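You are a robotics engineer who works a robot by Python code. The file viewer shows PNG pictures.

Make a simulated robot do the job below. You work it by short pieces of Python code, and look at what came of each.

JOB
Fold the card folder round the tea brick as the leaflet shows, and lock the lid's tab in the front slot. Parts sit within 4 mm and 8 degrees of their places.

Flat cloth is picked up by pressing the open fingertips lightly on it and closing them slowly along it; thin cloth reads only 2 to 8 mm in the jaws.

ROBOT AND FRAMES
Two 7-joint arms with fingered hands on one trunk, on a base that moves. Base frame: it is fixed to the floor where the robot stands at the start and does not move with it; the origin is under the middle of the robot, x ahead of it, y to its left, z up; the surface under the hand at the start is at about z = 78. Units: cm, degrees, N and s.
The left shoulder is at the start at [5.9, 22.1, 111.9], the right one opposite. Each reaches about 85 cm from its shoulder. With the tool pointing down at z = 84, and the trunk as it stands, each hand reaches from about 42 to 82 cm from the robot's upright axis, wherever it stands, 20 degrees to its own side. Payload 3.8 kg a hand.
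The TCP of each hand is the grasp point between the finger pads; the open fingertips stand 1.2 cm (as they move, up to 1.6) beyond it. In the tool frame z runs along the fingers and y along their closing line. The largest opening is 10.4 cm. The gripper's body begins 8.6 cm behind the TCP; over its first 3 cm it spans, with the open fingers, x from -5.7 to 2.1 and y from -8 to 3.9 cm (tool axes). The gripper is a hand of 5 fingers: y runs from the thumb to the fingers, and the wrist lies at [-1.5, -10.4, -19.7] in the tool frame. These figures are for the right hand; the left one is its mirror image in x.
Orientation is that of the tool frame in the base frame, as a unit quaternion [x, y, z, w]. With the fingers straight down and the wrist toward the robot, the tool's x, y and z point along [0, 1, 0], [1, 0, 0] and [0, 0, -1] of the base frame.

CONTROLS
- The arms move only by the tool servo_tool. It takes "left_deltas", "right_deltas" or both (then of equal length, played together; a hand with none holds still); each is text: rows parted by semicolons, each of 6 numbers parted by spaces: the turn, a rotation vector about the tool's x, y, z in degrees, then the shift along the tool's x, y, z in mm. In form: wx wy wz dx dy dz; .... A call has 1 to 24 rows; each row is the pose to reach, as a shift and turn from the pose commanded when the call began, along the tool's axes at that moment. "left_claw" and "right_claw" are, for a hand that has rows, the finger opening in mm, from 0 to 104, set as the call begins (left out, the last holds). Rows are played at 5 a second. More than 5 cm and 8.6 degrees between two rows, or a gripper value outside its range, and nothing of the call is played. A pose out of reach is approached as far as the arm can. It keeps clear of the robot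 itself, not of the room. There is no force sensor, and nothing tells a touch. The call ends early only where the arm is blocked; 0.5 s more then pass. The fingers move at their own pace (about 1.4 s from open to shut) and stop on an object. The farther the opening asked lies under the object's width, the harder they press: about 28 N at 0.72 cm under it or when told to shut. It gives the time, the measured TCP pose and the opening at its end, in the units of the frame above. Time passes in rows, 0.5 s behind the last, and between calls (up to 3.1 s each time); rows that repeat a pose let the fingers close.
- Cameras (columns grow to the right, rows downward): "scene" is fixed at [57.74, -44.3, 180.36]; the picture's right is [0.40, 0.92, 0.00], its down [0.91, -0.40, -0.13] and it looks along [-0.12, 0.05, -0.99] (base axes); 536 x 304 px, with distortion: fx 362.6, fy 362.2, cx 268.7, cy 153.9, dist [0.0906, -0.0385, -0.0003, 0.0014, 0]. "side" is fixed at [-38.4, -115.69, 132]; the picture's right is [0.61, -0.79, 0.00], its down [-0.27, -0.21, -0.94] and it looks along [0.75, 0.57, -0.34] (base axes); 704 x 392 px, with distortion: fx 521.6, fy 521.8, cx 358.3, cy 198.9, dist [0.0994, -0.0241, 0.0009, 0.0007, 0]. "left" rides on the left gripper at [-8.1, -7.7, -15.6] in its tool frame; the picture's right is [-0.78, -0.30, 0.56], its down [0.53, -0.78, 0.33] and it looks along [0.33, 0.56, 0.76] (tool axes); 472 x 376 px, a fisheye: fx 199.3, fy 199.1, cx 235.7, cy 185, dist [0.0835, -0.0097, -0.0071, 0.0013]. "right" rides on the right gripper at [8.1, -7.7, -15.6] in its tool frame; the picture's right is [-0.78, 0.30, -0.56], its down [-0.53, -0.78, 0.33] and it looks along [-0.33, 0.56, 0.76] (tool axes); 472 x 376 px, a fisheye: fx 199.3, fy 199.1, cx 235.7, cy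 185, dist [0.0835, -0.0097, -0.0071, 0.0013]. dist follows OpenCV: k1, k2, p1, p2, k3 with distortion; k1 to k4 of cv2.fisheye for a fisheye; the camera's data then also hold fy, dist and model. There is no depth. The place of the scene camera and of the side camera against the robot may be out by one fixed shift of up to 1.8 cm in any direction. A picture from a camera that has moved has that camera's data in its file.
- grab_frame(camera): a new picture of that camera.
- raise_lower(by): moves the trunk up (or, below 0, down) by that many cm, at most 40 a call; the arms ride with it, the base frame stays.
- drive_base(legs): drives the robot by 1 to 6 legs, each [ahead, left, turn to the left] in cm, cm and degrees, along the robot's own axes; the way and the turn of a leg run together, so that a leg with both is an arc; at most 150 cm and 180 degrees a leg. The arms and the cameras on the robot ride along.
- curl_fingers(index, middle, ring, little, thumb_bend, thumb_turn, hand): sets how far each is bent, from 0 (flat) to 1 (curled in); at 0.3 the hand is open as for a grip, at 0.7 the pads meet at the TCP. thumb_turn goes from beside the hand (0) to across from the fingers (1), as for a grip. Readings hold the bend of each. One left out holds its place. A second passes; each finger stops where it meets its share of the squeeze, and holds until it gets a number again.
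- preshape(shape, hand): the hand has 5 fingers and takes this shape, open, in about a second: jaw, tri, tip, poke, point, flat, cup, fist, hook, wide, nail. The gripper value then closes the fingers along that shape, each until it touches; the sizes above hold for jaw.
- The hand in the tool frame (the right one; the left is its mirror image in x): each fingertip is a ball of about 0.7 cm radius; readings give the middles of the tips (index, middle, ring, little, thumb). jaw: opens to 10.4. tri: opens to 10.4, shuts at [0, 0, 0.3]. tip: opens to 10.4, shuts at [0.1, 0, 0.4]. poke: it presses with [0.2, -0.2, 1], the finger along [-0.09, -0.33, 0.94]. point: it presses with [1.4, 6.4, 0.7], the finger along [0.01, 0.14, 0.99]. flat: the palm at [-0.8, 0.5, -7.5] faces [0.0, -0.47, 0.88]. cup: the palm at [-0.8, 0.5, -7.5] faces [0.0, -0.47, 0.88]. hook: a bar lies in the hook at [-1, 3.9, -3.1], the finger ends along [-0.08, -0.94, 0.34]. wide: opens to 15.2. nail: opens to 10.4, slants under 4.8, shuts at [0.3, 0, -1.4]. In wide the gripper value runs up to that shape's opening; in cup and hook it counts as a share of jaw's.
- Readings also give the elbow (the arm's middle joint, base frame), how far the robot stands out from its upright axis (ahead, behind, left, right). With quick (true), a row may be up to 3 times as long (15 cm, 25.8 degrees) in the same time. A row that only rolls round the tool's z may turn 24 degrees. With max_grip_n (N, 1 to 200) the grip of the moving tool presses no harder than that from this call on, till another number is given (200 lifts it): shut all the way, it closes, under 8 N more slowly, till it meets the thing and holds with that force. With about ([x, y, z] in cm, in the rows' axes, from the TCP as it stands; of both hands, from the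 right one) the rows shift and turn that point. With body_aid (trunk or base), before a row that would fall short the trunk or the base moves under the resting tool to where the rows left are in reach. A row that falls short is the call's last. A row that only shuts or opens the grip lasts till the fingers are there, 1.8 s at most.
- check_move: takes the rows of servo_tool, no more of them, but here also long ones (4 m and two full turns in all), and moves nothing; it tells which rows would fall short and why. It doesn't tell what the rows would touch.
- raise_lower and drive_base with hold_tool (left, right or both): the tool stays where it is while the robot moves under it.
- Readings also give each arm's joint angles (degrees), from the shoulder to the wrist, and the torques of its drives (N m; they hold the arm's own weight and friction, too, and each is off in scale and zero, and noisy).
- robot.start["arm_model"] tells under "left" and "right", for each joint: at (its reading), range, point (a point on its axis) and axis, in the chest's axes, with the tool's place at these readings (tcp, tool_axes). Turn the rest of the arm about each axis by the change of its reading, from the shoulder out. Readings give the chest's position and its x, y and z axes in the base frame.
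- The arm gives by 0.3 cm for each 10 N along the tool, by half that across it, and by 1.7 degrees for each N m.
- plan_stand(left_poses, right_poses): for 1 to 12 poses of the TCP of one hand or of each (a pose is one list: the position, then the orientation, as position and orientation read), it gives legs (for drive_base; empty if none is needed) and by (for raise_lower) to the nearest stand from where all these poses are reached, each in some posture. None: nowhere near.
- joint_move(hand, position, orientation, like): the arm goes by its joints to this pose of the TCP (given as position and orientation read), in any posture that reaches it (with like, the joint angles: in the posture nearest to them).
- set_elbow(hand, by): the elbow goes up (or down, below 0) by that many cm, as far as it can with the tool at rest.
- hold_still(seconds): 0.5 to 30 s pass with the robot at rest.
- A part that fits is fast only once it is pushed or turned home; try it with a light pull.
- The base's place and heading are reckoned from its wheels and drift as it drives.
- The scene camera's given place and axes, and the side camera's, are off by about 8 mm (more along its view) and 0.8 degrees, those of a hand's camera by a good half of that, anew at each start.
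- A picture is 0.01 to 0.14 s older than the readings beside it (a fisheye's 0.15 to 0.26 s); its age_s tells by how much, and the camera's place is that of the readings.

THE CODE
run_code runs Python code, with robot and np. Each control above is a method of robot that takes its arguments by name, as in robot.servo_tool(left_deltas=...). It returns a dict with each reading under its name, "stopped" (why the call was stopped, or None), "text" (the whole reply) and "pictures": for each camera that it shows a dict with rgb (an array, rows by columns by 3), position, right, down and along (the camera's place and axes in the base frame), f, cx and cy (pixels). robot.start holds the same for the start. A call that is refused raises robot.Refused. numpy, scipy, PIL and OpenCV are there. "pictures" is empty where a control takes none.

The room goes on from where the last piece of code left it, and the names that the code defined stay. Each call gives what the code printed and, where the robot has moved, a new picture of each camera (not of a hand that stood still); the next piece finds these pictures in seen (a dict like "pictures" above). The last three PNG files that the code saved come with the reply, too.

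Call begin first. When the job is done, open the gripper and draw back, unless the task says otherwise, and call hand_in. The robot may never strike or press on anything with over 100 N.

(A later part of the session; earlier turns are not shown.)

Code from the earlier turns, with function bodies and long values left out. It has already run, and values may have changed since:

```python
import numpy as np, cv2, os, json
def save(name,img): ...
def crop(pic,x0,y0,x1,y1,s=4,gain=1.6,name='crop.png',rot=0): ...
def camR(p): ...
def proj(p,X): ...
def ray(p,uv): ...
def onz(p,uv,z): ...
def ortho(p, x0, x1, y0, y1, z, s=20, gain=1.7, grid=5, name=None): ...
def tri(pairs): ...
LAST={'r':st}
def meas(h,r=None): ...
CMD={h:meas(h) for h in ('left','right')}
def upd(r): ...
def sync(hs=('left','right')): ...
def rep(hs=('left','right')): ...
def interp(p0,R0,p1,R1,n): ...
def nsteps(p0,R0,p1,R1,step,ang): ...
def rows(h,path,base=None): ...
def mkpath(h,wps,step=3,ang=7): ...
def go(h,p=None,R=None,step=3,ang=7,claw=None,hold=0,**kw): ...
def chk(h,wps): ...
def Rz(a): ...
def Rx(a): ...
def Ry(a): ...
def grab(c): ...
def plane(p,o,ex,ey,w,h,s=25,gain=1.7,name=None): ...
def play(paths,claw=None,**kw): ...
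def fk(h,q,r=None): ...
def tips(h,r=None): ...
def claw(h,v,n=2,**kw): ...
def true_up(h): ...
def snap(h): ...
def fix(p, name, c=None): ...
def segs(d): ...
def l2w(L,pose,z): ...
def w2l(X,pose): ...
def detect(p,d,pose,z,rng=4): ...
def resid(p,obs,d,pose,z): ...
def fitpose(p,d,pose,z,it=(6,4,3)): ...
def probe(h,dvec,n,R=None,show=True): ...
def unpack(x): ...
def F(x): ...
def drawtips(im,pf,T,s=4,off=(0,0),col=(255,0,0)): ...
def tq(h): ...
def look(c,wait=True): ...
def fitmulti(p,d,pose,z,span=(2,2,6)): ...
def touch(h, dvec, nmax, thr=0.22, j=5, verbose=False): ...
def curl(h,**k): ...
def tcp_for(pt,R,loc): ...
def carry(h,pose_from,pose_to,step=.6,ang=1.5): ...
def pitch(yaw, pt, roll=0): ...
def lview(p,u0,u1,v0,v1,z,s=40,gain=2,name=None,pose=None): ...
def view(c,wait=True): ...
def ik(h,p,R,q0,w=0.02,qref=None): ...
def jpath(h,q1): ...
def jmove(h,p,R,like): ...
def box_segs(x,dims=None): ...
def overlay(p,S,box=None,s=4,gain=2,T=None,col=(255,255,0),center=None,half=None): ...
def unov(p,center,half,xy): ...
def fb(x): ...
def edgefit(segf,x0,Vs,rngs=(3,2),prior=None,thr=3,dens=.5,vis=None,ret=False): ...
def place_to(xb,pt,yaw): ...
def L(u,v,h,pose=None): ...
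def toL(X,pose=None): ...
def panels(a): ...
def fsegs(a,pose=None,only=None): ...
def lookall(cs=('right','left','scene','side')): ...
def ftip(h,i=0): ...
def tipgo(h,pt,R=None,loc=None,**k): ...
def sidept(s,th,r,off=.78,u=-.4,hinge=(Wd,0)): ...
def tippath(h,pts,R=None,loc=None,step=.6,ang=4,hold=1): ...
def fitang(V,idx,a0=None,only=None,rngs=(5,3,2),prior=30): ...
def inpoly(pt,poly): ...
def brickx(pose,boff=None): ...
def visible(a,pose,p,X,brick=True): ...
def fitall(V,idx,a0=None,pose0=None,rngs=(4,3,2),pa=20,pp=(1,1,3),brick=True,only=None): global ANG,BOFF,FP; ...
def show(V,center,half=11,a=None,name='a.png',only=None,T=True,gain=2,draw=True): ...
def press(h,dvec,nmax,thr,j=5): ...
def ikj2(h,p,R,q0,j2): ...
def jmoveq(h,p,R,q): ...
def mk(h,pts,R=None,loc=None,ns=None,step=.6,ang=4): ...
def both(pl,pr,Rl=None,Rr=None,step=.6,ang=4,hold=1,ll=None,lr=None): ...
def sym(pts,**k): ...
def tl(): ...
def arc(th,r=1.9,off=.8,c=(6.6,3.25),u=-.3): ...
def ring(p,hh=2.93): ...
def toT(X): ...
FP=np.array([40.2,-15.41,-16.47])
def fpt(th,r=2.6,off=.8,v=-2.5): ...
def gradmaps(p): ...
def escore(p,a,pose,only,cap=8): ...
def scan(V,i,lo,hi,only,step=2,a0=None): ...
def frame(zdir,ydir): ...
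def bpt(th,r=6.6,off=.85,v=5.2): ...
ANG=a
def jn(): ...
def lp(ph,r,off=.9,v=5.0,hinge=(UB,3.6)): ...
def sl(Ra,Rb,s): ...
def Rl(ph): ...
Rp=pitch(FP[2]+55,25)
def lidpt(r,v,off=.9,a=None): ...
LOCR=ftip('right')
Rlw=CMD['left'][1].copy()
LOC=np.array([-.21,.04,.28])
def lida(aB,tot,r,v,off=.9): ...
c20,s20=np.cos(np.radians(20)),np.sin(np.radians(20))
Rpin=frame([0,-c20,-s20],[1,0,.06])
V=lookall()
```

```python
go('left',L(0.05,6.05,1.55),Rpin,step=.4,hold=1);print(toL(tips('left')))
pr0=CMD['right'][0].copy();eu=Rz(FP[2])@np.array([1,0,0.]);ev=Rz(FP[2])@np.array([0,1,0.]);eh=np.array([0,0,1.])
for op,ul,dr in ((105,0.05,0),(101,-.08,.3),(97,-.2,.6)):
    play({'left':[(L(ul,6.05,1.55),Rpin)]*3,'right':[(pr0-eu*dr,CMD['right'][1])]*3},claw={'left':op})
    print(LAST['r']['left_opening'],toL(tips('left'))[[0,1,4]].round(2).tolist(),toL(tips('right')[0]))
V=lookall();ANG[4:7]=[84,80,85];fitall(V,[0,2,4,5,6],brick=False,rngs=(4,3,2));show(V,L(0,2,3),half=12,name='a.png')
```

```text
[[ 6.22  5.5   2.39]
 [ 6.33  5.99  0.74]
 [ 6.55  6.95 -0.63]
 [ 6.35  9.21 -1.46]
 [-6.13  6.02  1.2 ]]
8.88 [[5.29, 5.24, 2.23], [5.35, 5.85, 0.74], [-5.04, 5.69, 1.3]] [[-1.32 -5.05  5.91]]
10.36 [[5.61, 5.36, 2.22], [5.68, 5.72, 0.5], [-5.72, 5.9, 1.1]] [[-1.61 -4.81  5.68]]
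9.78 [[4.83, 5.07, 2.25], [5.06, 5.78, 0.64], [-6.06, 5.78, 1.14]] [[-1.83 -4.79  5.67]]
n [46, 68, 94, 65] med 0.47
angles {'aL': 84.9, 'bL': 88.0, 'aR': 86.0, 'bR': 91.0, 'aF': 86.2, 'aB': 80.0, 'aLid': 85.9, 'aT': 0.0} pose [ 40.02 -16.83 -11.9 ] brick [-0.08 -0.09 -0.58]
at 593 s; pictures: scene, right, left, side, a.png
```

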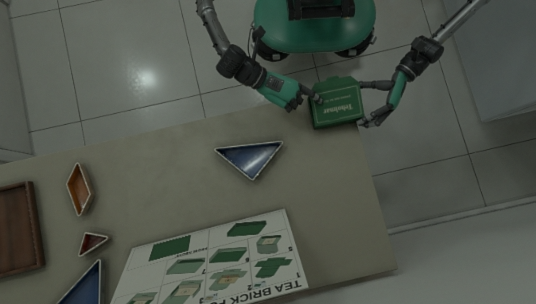

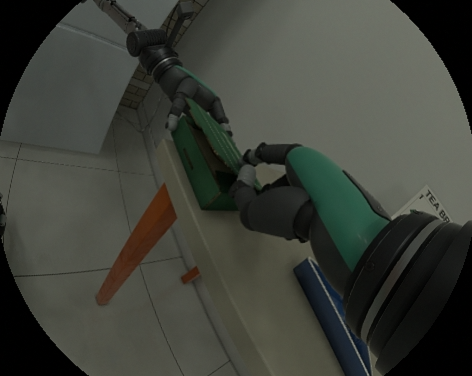

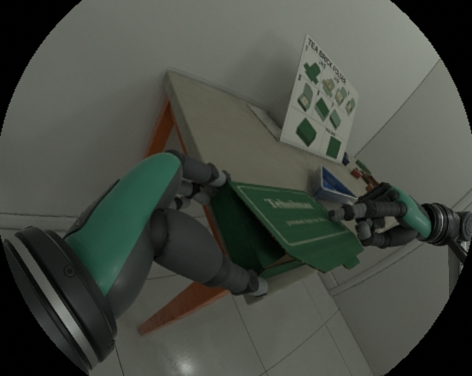

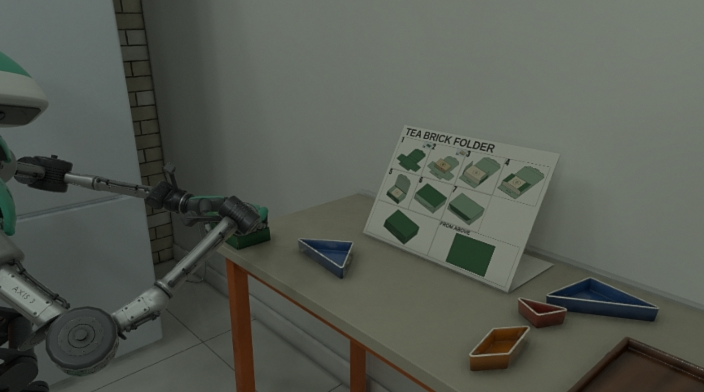

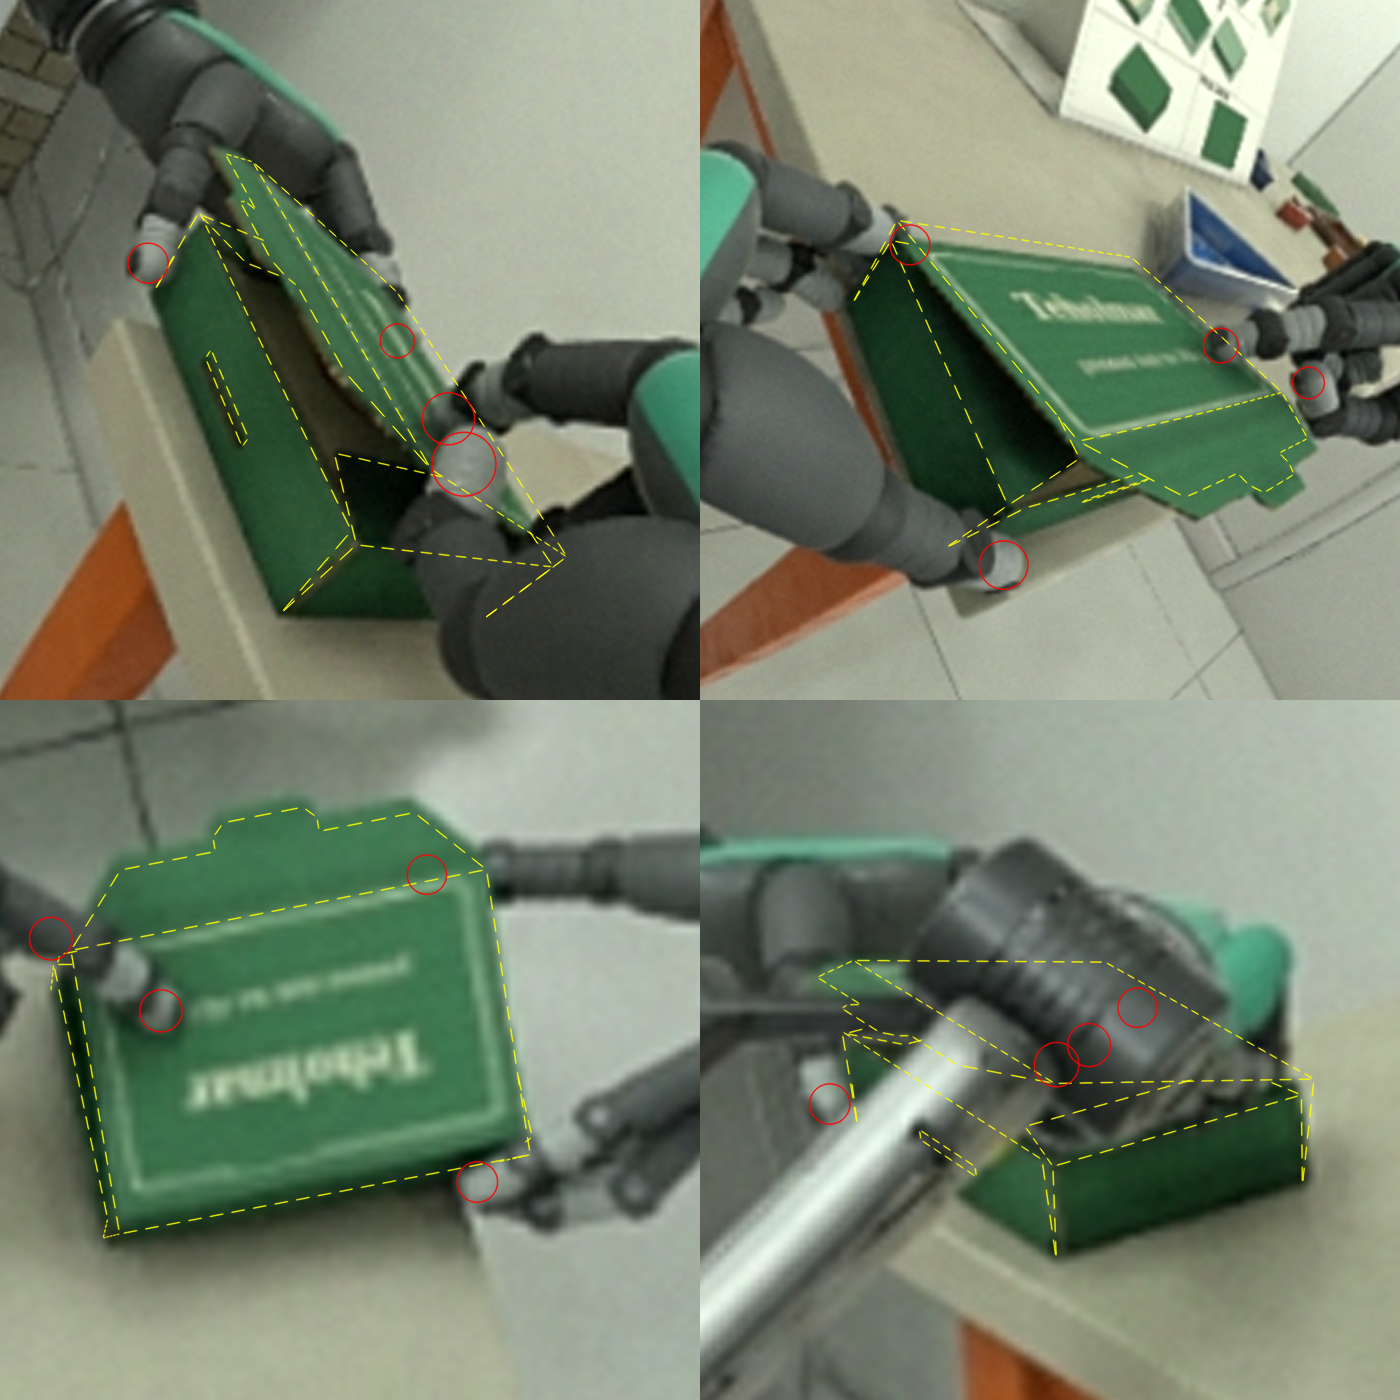

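```python
upd(robot.hold_still(seconds=1));V=lookall();ANG[4:7]=[87,88,77];fitall(V,[0,2,4,5,6,7],brick=False,rngs=(4,3,2));show(V,L(-1,2,3),half=11,name='a.png')
print(LAST['r']['left_opening'],toL(tips('left'))[[0,1,4]].round(2).tolist(),toL(tips('right')[0]));tl()
```

```text
n [57, 93, 114, 59] med 0.37
angles {'aL': 86.5, 'bL': 88.0, 'aR': 87.1, 'bR': 91.0, 'aF': 87.1, 'aB': 91.7, 'aLid': 73.4, 'aT': 4.1} pose [ 40.17 -16.83 -10.96] brick [-0.08 -0.09 -0.58]
9.99 [[4.99, 5.24, 2.23], [5.19, 5.88, 0.63], [-5.8, 6.33, 1.14]] [[-2.08 -4.35  5.68]]
L [4.99 5.24 2.23] [14.41  0.82  6.55  3.32 -0.24  1.15 -0.07] 
R [-2.08 -4.35  5.68] [10.92  6.13  6.72  3.83  0.75  0.89 -0.17]
at 595 s; pictures: scene, left, side, a.png
```

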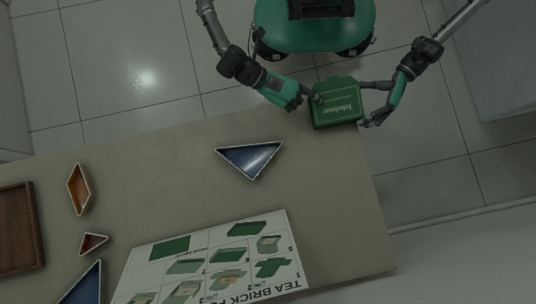

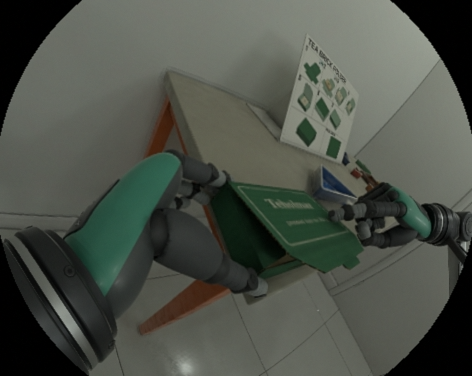

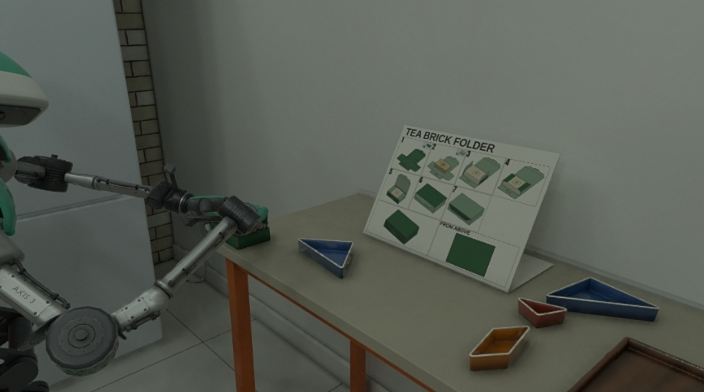

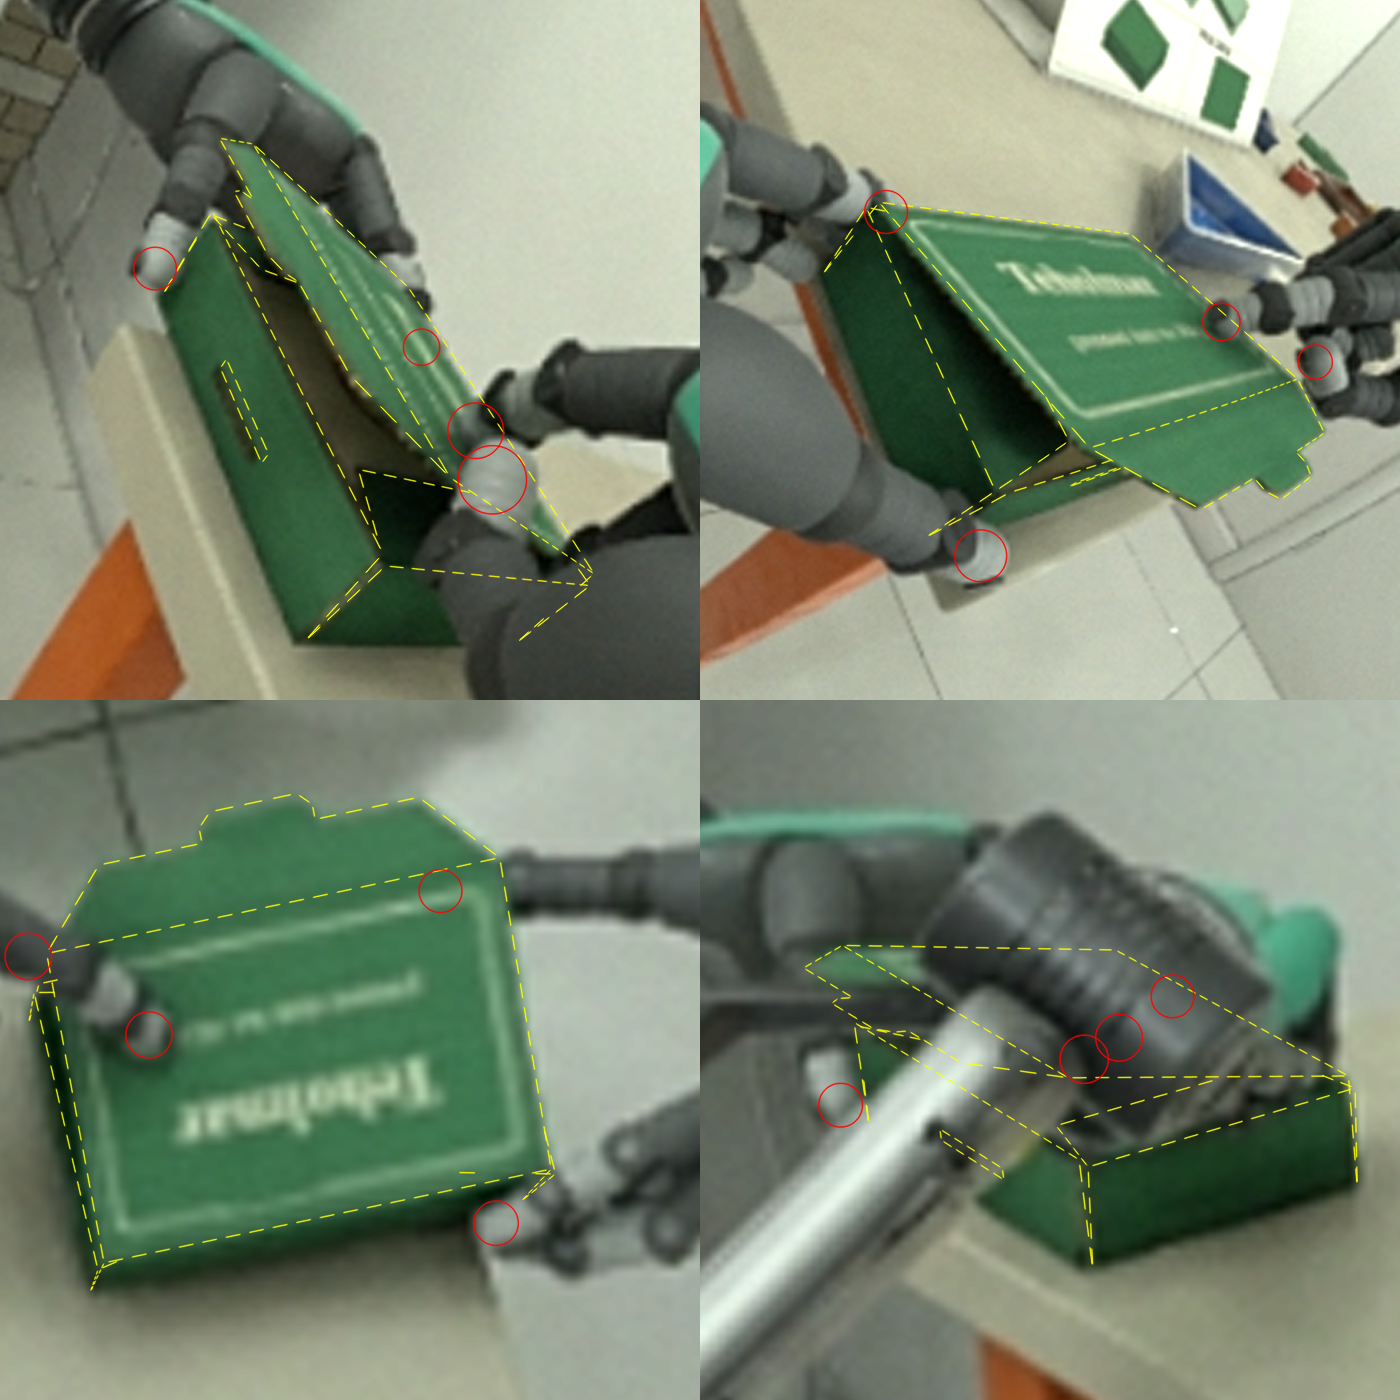

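```python
eu=Rz(FP[2])@np.array([1,0,0.]);ev=Rz(FP[2])@np.array([0,1,0.])
for k in range(4):
    go('right',CMD['right'][0]-eh*.33-eu*.05,hold=1);print(toL(tips('right')[0]),toL(CMD['right'][0]+CMD['right'][1]@LOCR),tq('right'))
V=lookall();ANG[4:8]=[87,90,89,0];fitall(V,[0,2,4,5,6,7],brick=False,rngs=(4,3,2));show(V,L(-1,1,3),half=11,name='a.png')
```

```text
[[-2.21 -4.45  5.49]] [[-2.49 -4.38  5.5 ]] [11.26  5.47  6.47  3.57  0.71  0.83 -0.18]
[[-2.39 -4.47  5.22]] [[-2.54 -4.38  5.17]] [11.19  6.67  6.55  4.04  0.76  0.76 -0.16]
[[-2.22 -4.39  4.79]] [[-2.59 -4.38  4.84]] [11.06  6.11  6.47  4.02  0.75  0.8  -0.16]
[[-2.54 -4.54  4.42]] [[-2.64 -4.38  4.51]] [10.61  6.25  6.54  3.75  0.75  0.74 -0.21]
n [71, 105, 111, 55] med 0.34
angles {'aL': 87.7, 'bL': 88.0, 'aR': 95.7, 'bR': 91.0, 'aF': 81.0, 'aB': 97.8, 'aLid': 80.4, 'aT': -1.9} pose [ 40.53 -16.92 -10.61] brick [-0.08 -0.09 -0.58]
at 599 s; pictures: scene, right, left, side, a.png
```

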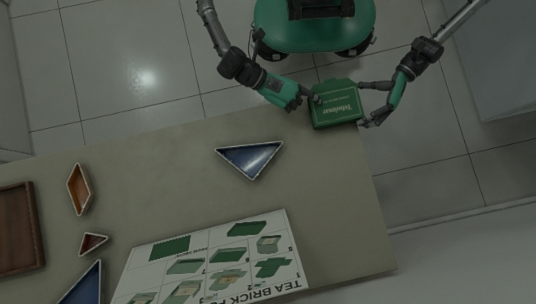

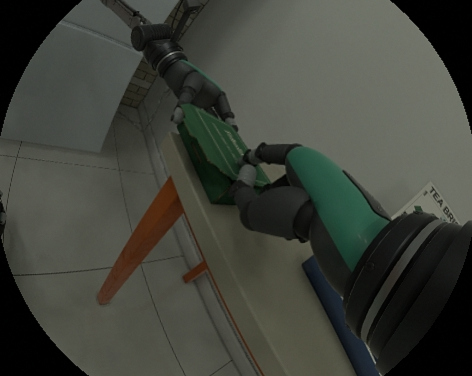

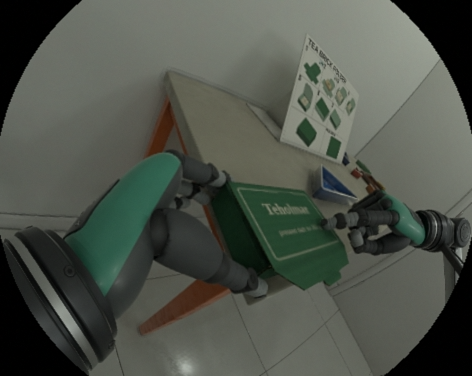

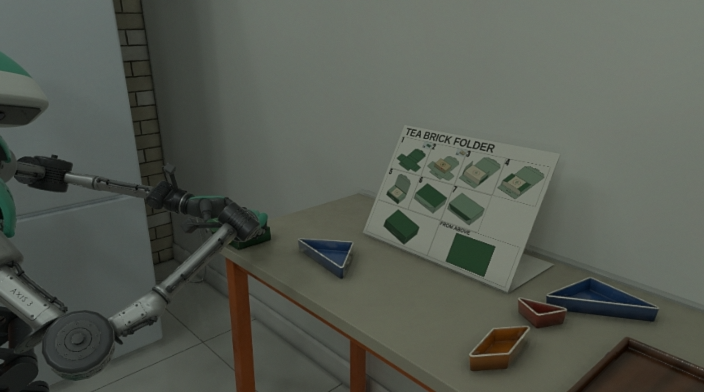

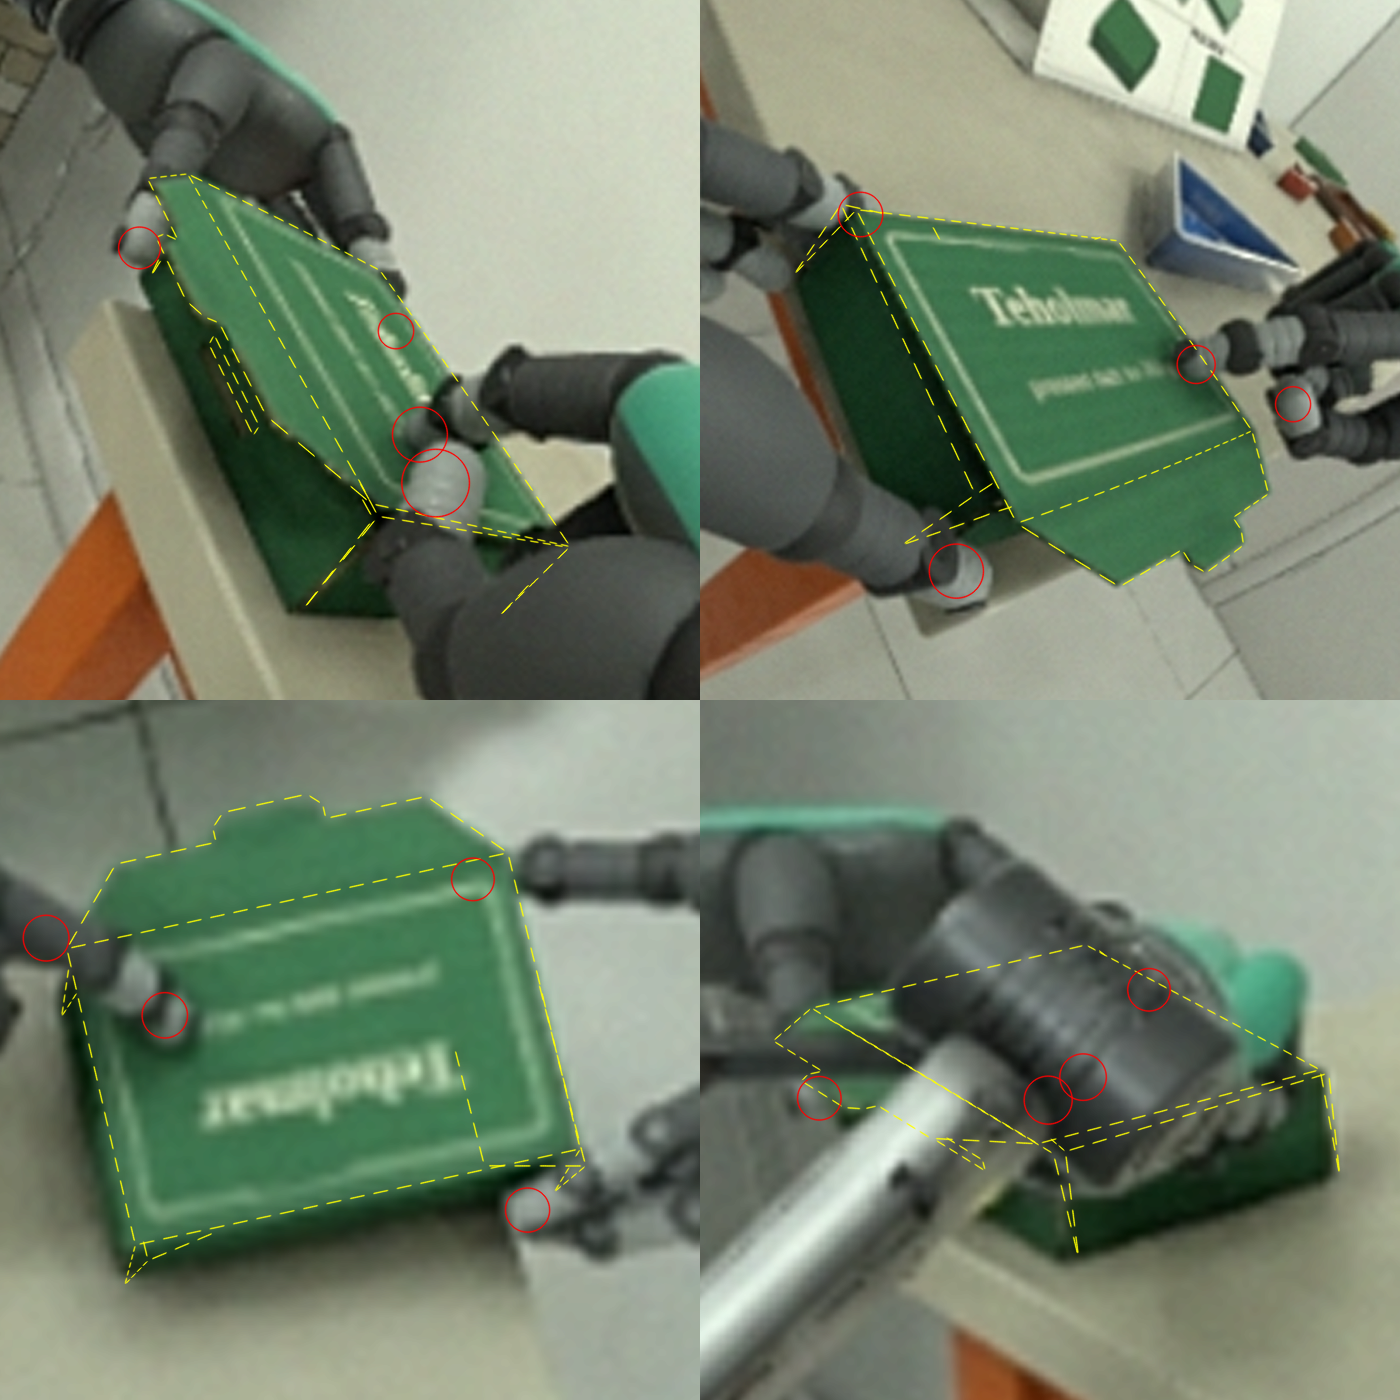

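```python
FP[:]=[40.18,-16.87,-10.7];ANG[:]=[87,90,87,90,87,91,87.5,0]
def flp(th,r,v=0,off=.85,hinge=(-5.3,3.62)):
    t=np.radians(th);return L(hinge[0]-r*np.cos(t)-off*np.sin(t),v,hinge[1]-r*np.sin(t)+off*np.cos(t))
q0=LAST['r']['right_joint angles']
for yw,pt in ((30,35),(35,35),(40,35),(35,45),(45,45),(35,25)):
    R=pitch(FP[2]+yw,pt)
    print(yw,pt,[ (np.round(ik('right',tcp_for(p,R,LOCR),R,q0)[0]).tolist(),round(ik('right',tcp_for(p,R,LOCR),R,q0)[1],2)) for p in (flp(0,2.6),flp(90,2.4))])
print(toT(L(-5,0,0)),toT(L(-5,-10,0)))
```

```text
30 35 [([17.0, 23.0, -5.0, 132.0, 47.0, -55.0, -17.0], np.float64(0.0)), ([17.0, 22.0, -8.0, 126.0, 48.0, -50.0, -21.0], np.float64(0.0))]
35 35 [([20.0, 29.0, -6.0, 129.0, 57.0, -52.0, -20.0], np.float64(0.0)), ([20.0, 29.0, -9.0, 123.0, 58.0, -48.0, -25.0], np.float64(0.0))]
40 35 [([23.0, 34.0, -7.0, 125.0, 67.0, -51.0, -25.0], np.float64(0.0)), ([24.0, 34.0, -11.0, 119.0, 69.0, -46.0, -31.0], np.float64(0.0))]
35 45 [([13.0, 26.0, -5.0, 126.0, 67.0, -40.0, -35.0], np.float64(0.0)), ([15.0, 27.0, -9.0, 119.0, 71.0, -35.0, -41.0], np.float64(0.0))]
45 45 [([20.0, 32.0, -6.0, 118.0, 87.0, -45.0, -48.0], np.float64(0.0)), ([22.0, 30.0, -9.0, 111.0, 89.0, -44.0, -55.0], np.float64(0.0))]
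35 25 [([29.0, 35.0, -11.0, 129.0, 54.0, -63.0, -8.0], np.float64(0.0)), ([29.0, 33.0, -13.0, 124.0, 53.0, -59.0, -13.0], np.float64(0.0))]
[[1.56 5.26]] [[ 1.35 15.25]]
at 599 s; pictures: none, as the robot has not moved
```

```python
Rf=pitch(FP[2]+35,38)
go('right',CMD['right'][0]-eh*.15,hold=1);print(toL(tips('right')[0]),tq('right'))
tippath('right',[L(-4.2,-4.0,4.5),L(-6.3,-3.3,4.45),L(-7.0,-1.5,4.3),L(-7.7,0,4.1)],[Rp,Rp,sl(Rp,Rf,.5),Rf],LOCR,step=.5,hold=2);tl();jn()
V=lookall();ANG[7]=10;fitall(V,[6,7],brick=False,rngs=(4,3,2),pp=(.1,.1,.5));show(V,L(-3,1,3),half=10,name='a.png')
```

```text
[[-2.51 -4.54  4.36]] [10.83  5.83  6.6   3.78  0.71  0.88 -0.18]
L [5.15 5.28 2.19] [15.45  1.73  6.23  3.88 -0.12  1.33 -0.15] 
R [-7.53  0.01  3.96] [ 6.08  6.57  5.17  4.62  0.36  1.15 -0.23]
jl [ 72.  51. -70. 104.  41. -11. 100.] jr [ 20.  39. -11. 127.  61. -39. -18.]
n [51, 85, 136, 137] med 0.45
angles {'aL': 87.0, 'bL': 90.0, 'aR': 87.0, 'bR': 90.0, 'aF': 87.0, 'aB': 91.0, 'aLid': 87.4, 'aT': 16.7} pose [ 40.05 -17.06  -9.97] brick [-0.08 -0.09 -0.58]
at 605 s; pictures: scene, right, side, a.png
```

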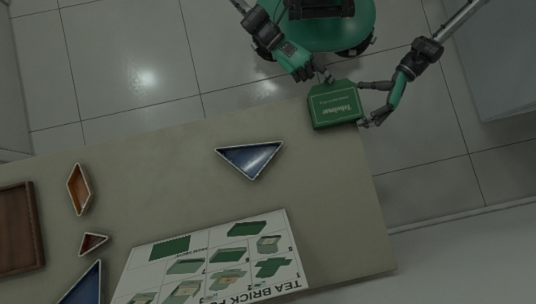

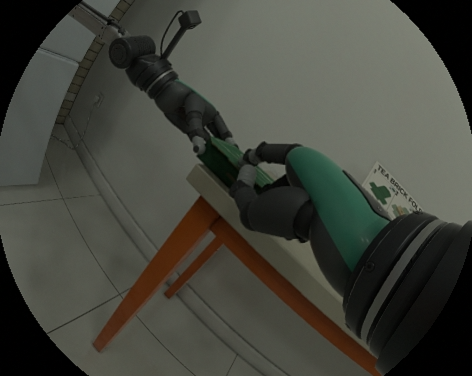

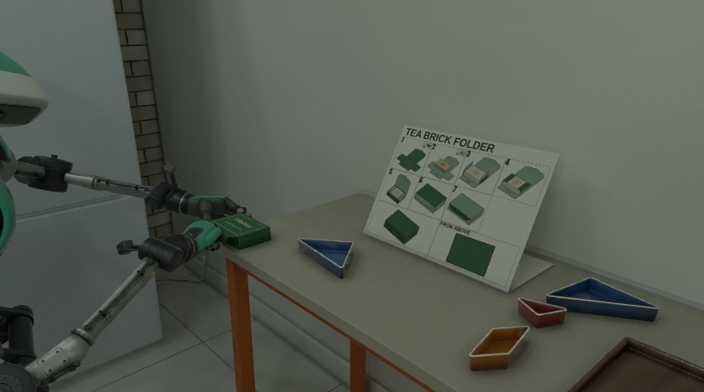

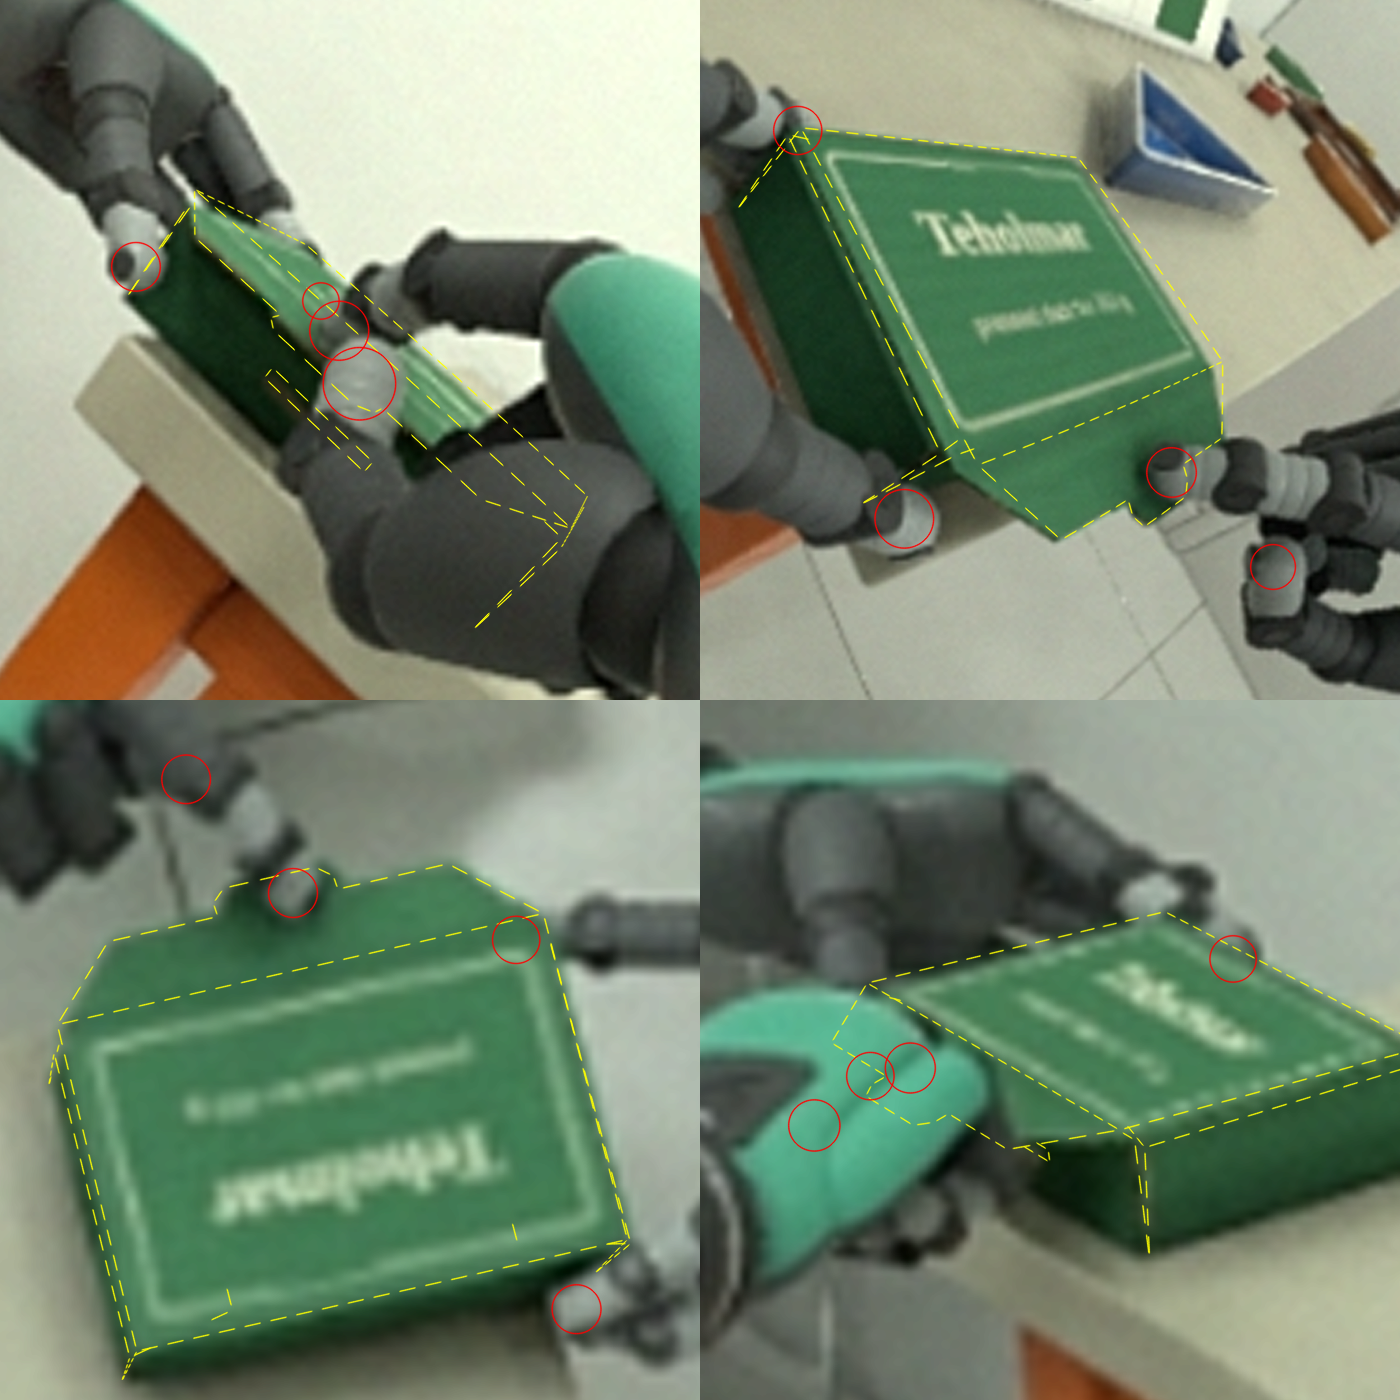

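```python
eu=Rz(FP[2])@np.array([1,0,0.]);ev=Rz(FP[2])@np.array([0,1,0.])
tippath('right',[flp(22,2.4),flp(33,2.5),flp(44,2.5),flp(55,2.5)],Rf,LOCR,step=.3,hold=2);tl()
V=lookall();ANG[7]=55;fitall(V,[6,7],brick=False,rngs=(4,3,2),pp=(.1,.1,.5));show(V,L(-5,1,2.5),half=8,name='a.png');show(V,L(-5,1,2.5),half=8,name='b.png',draw=False,T=False,gain=2.6)
```

```text
L [5.32 5.43 2.2 ] [14.71  0.59  6.91  3.99 -0.25  1.29 -0.06] 
R [-7.3  -0.05  1.95] [ 5.95  7.09  5.2   3.88 -0.07  0.84 -0.24]
n [35, 89, 164, 116] med 0.54
angles {'aL': 87.0, 'bL': 90.0, 'aR': 87.0, 'bR': 90.0, 'aF': 87.0, 'aB': 91.0, 'aLid': 86.8, 'aT': 57.6} pose [ 40.02 -17.36 -10.42] brick [-0.08 -0.09 -0.58]
at 608 s; pictures: scene, right, side, a.png, b.png
```

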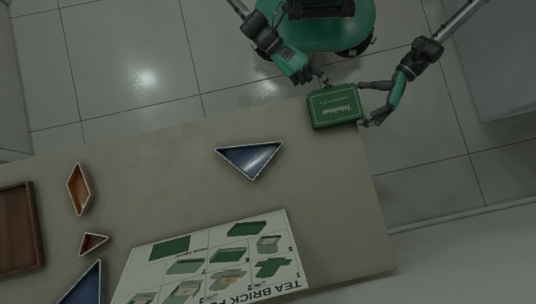

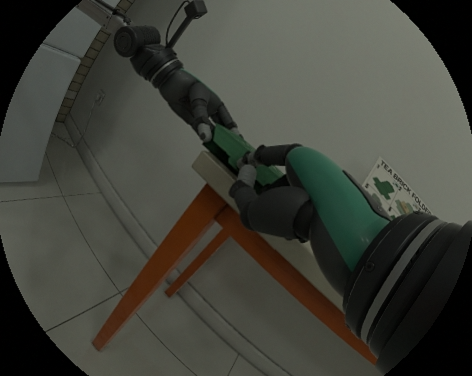

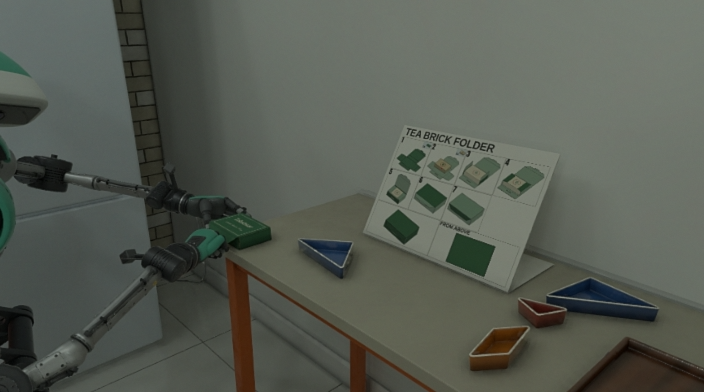

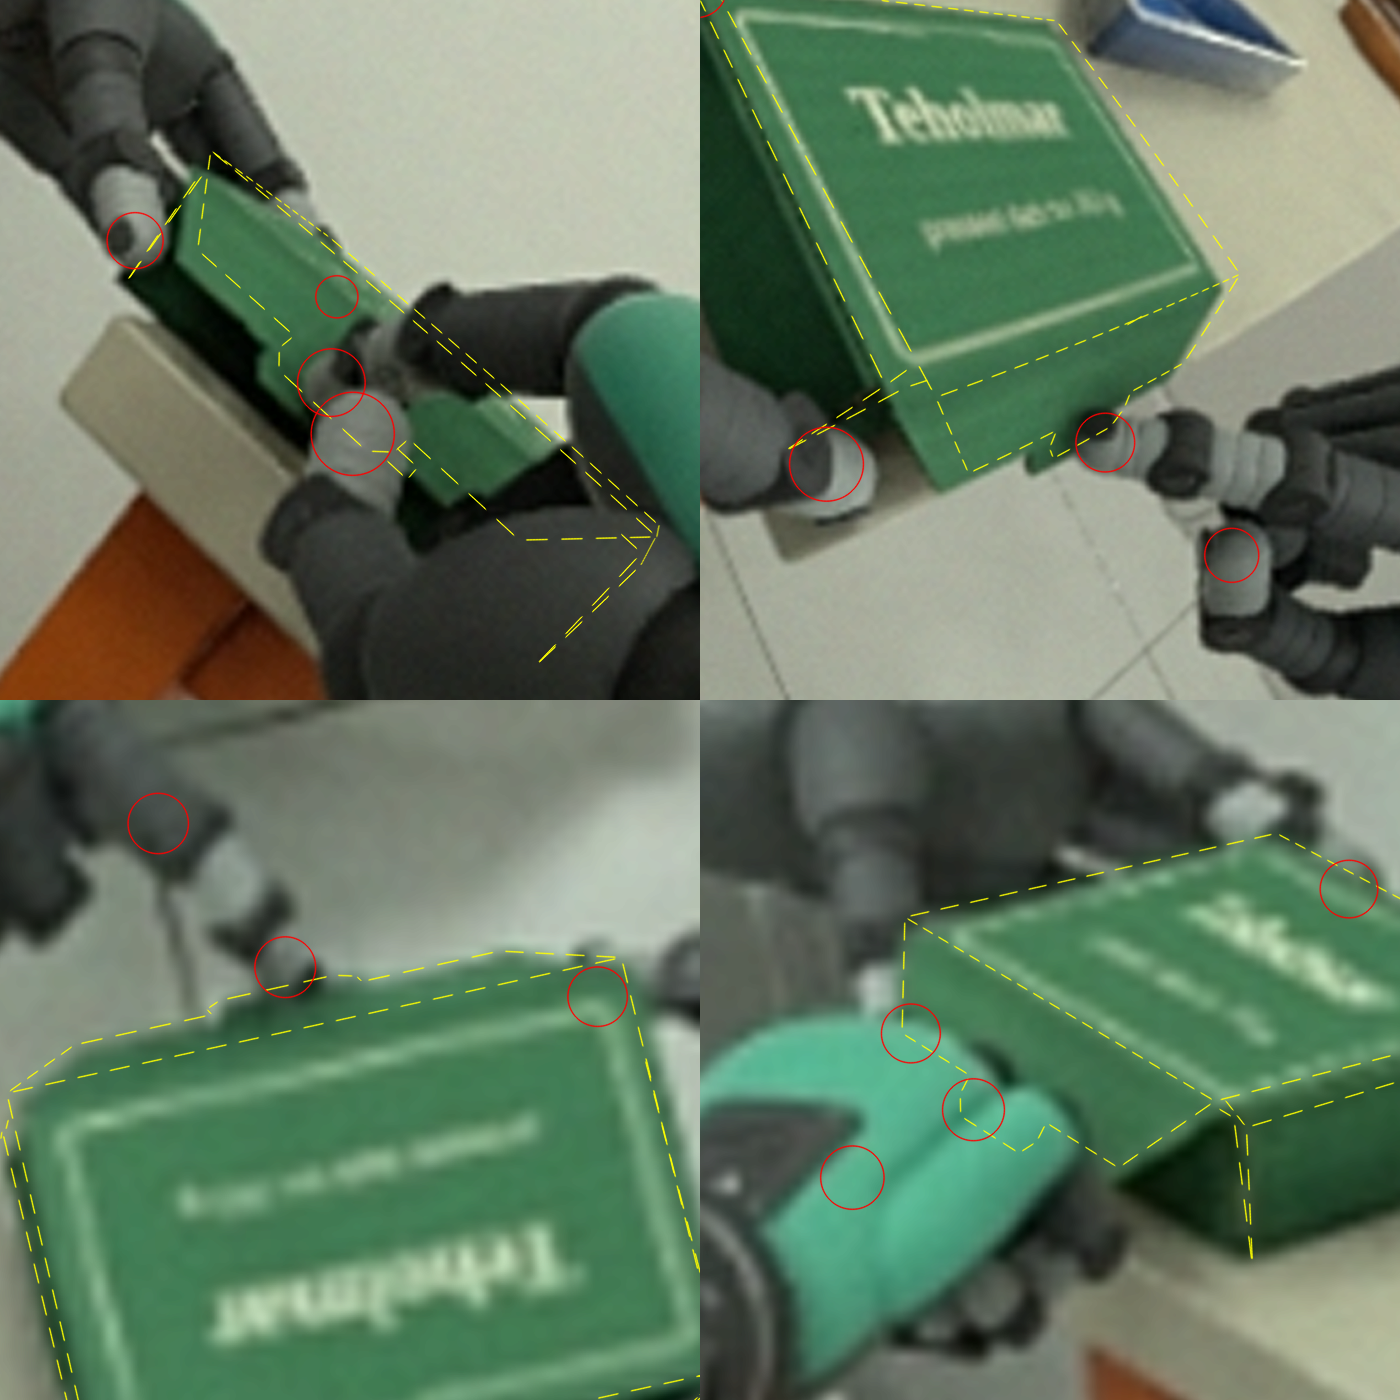

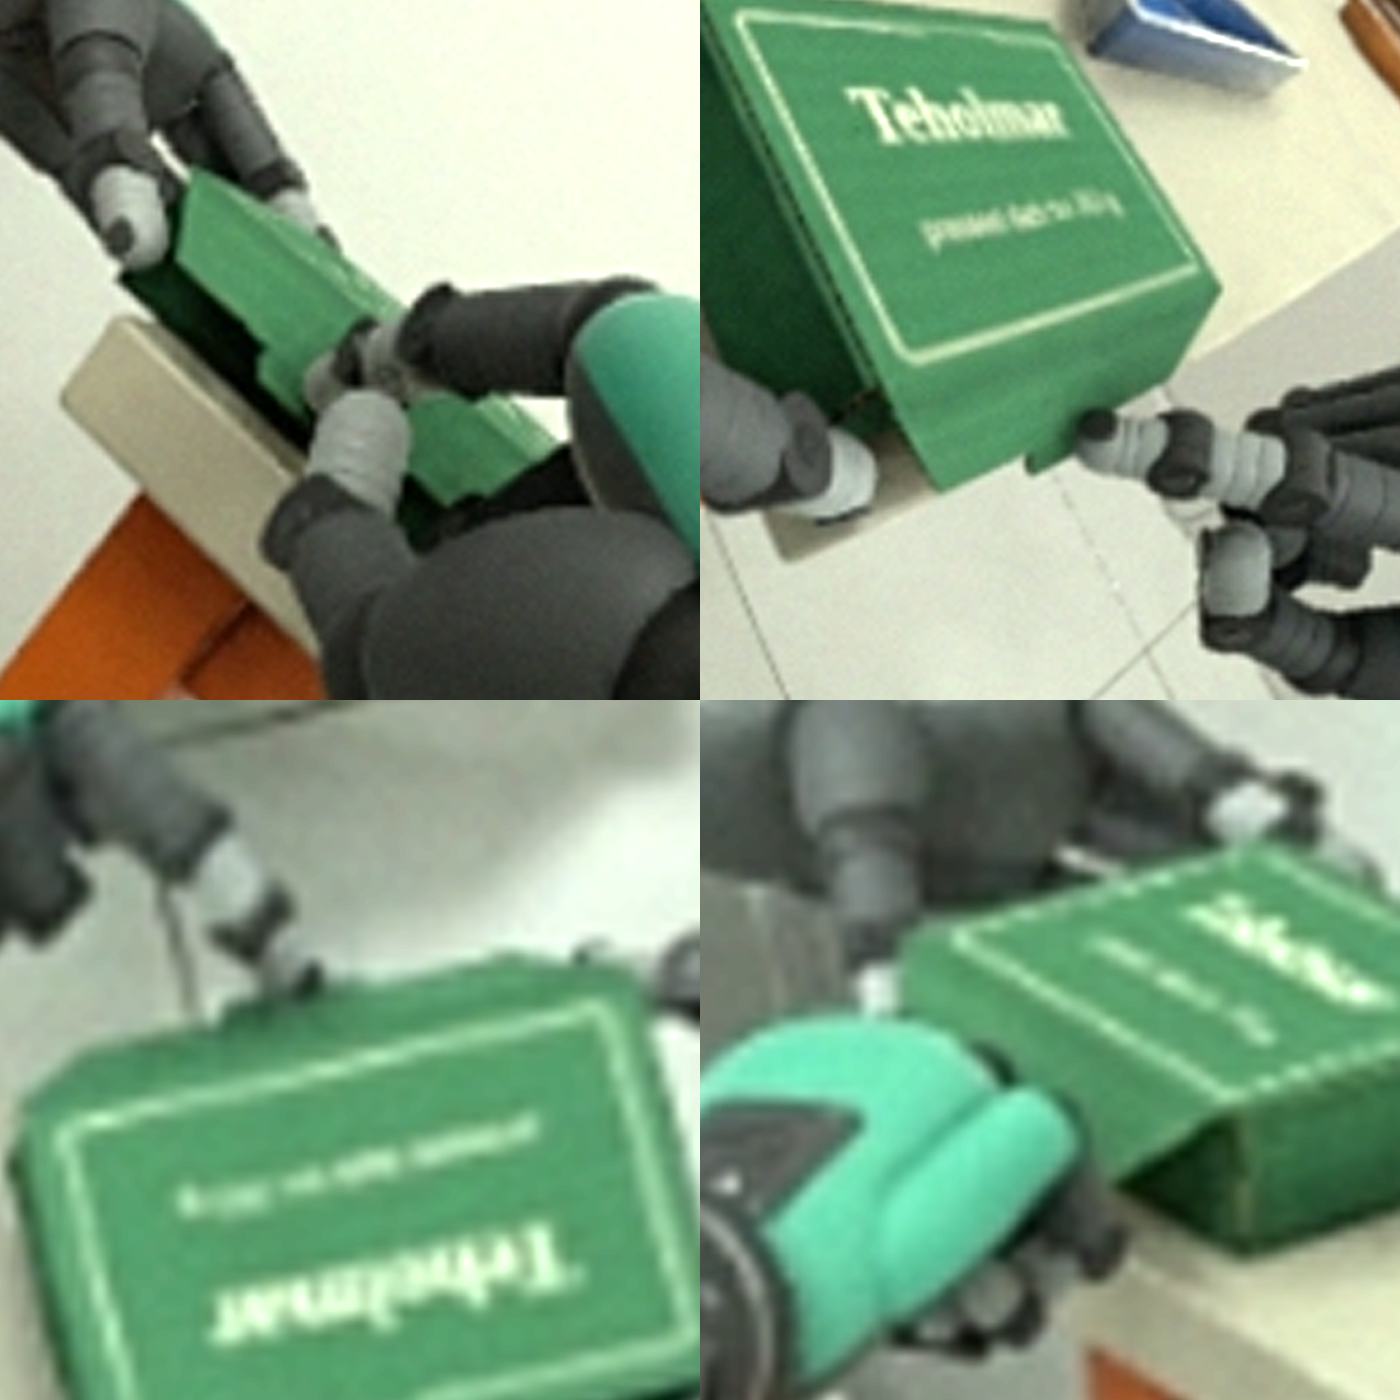

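```python
FP[:]=[40.1,-16.9,-10.3];ANG[:]=[87,90,87,90,87,90,91,53]
fitall(V,[5,6,7],brick=False,rngs=(3,2,2),pp=(.1,.1,.5))
hg=(-5.25,3.5)
tippath('right',[flp(63,2.35,.3,hinge=hg),flp(73,2.25,.5,hinge=hg),flp(83,2.15,.5,hinge=hg)],Rf,LOCR,step=.25,hold=2);tl()
V=lookall();ANG[7]=83;fitall(V,[5,6,7],brick=False,rngs=(3,2,2),pp=(.1,.1,.5));show(V,L(-4,1,2.5),half=9,name='a.png');show(V,L(-5,1,2.5),half=8,name='b.png',draw=False,T=False,gain=2.6)
```

```text
n [51, 143, 184, 146] med 0.38
angles {'aL': 87.0, 'bL': 90.0, 'aR': 87.0, 'bR': 90.0, 'aF': 87.0, 'aB': 94.6, 'aLid': 86.4, 'aT': 51.4} pose [ 40.31 -16.99 -10.7 ] brick [-0.08 -0.09 -0.58]
L [5.06 5.4  2.2 ] [14.75  0.61  6.23  4.91 -0.09  1.49 -0.05] 
R [-6.18  0.53  1.21] [ 7.05  5.49  5.68  4.89  0.21  1.72 -0.15]
n [49, 139, 165, 134] med 0.48
angles {'aL': 87.0, 'bL': 90.0, 'aR': 87.0, 'bR': 90.0, 'aF': 87.0, 'aB': 96.2, 'aLid': 84.1, 'aT': 93.4} pose [ 40.34 -17.01 -10.48] brick [-0.08 -0.09 -0.58]
at 611 s; pictures: scene, right, side, a.png, b.png
```

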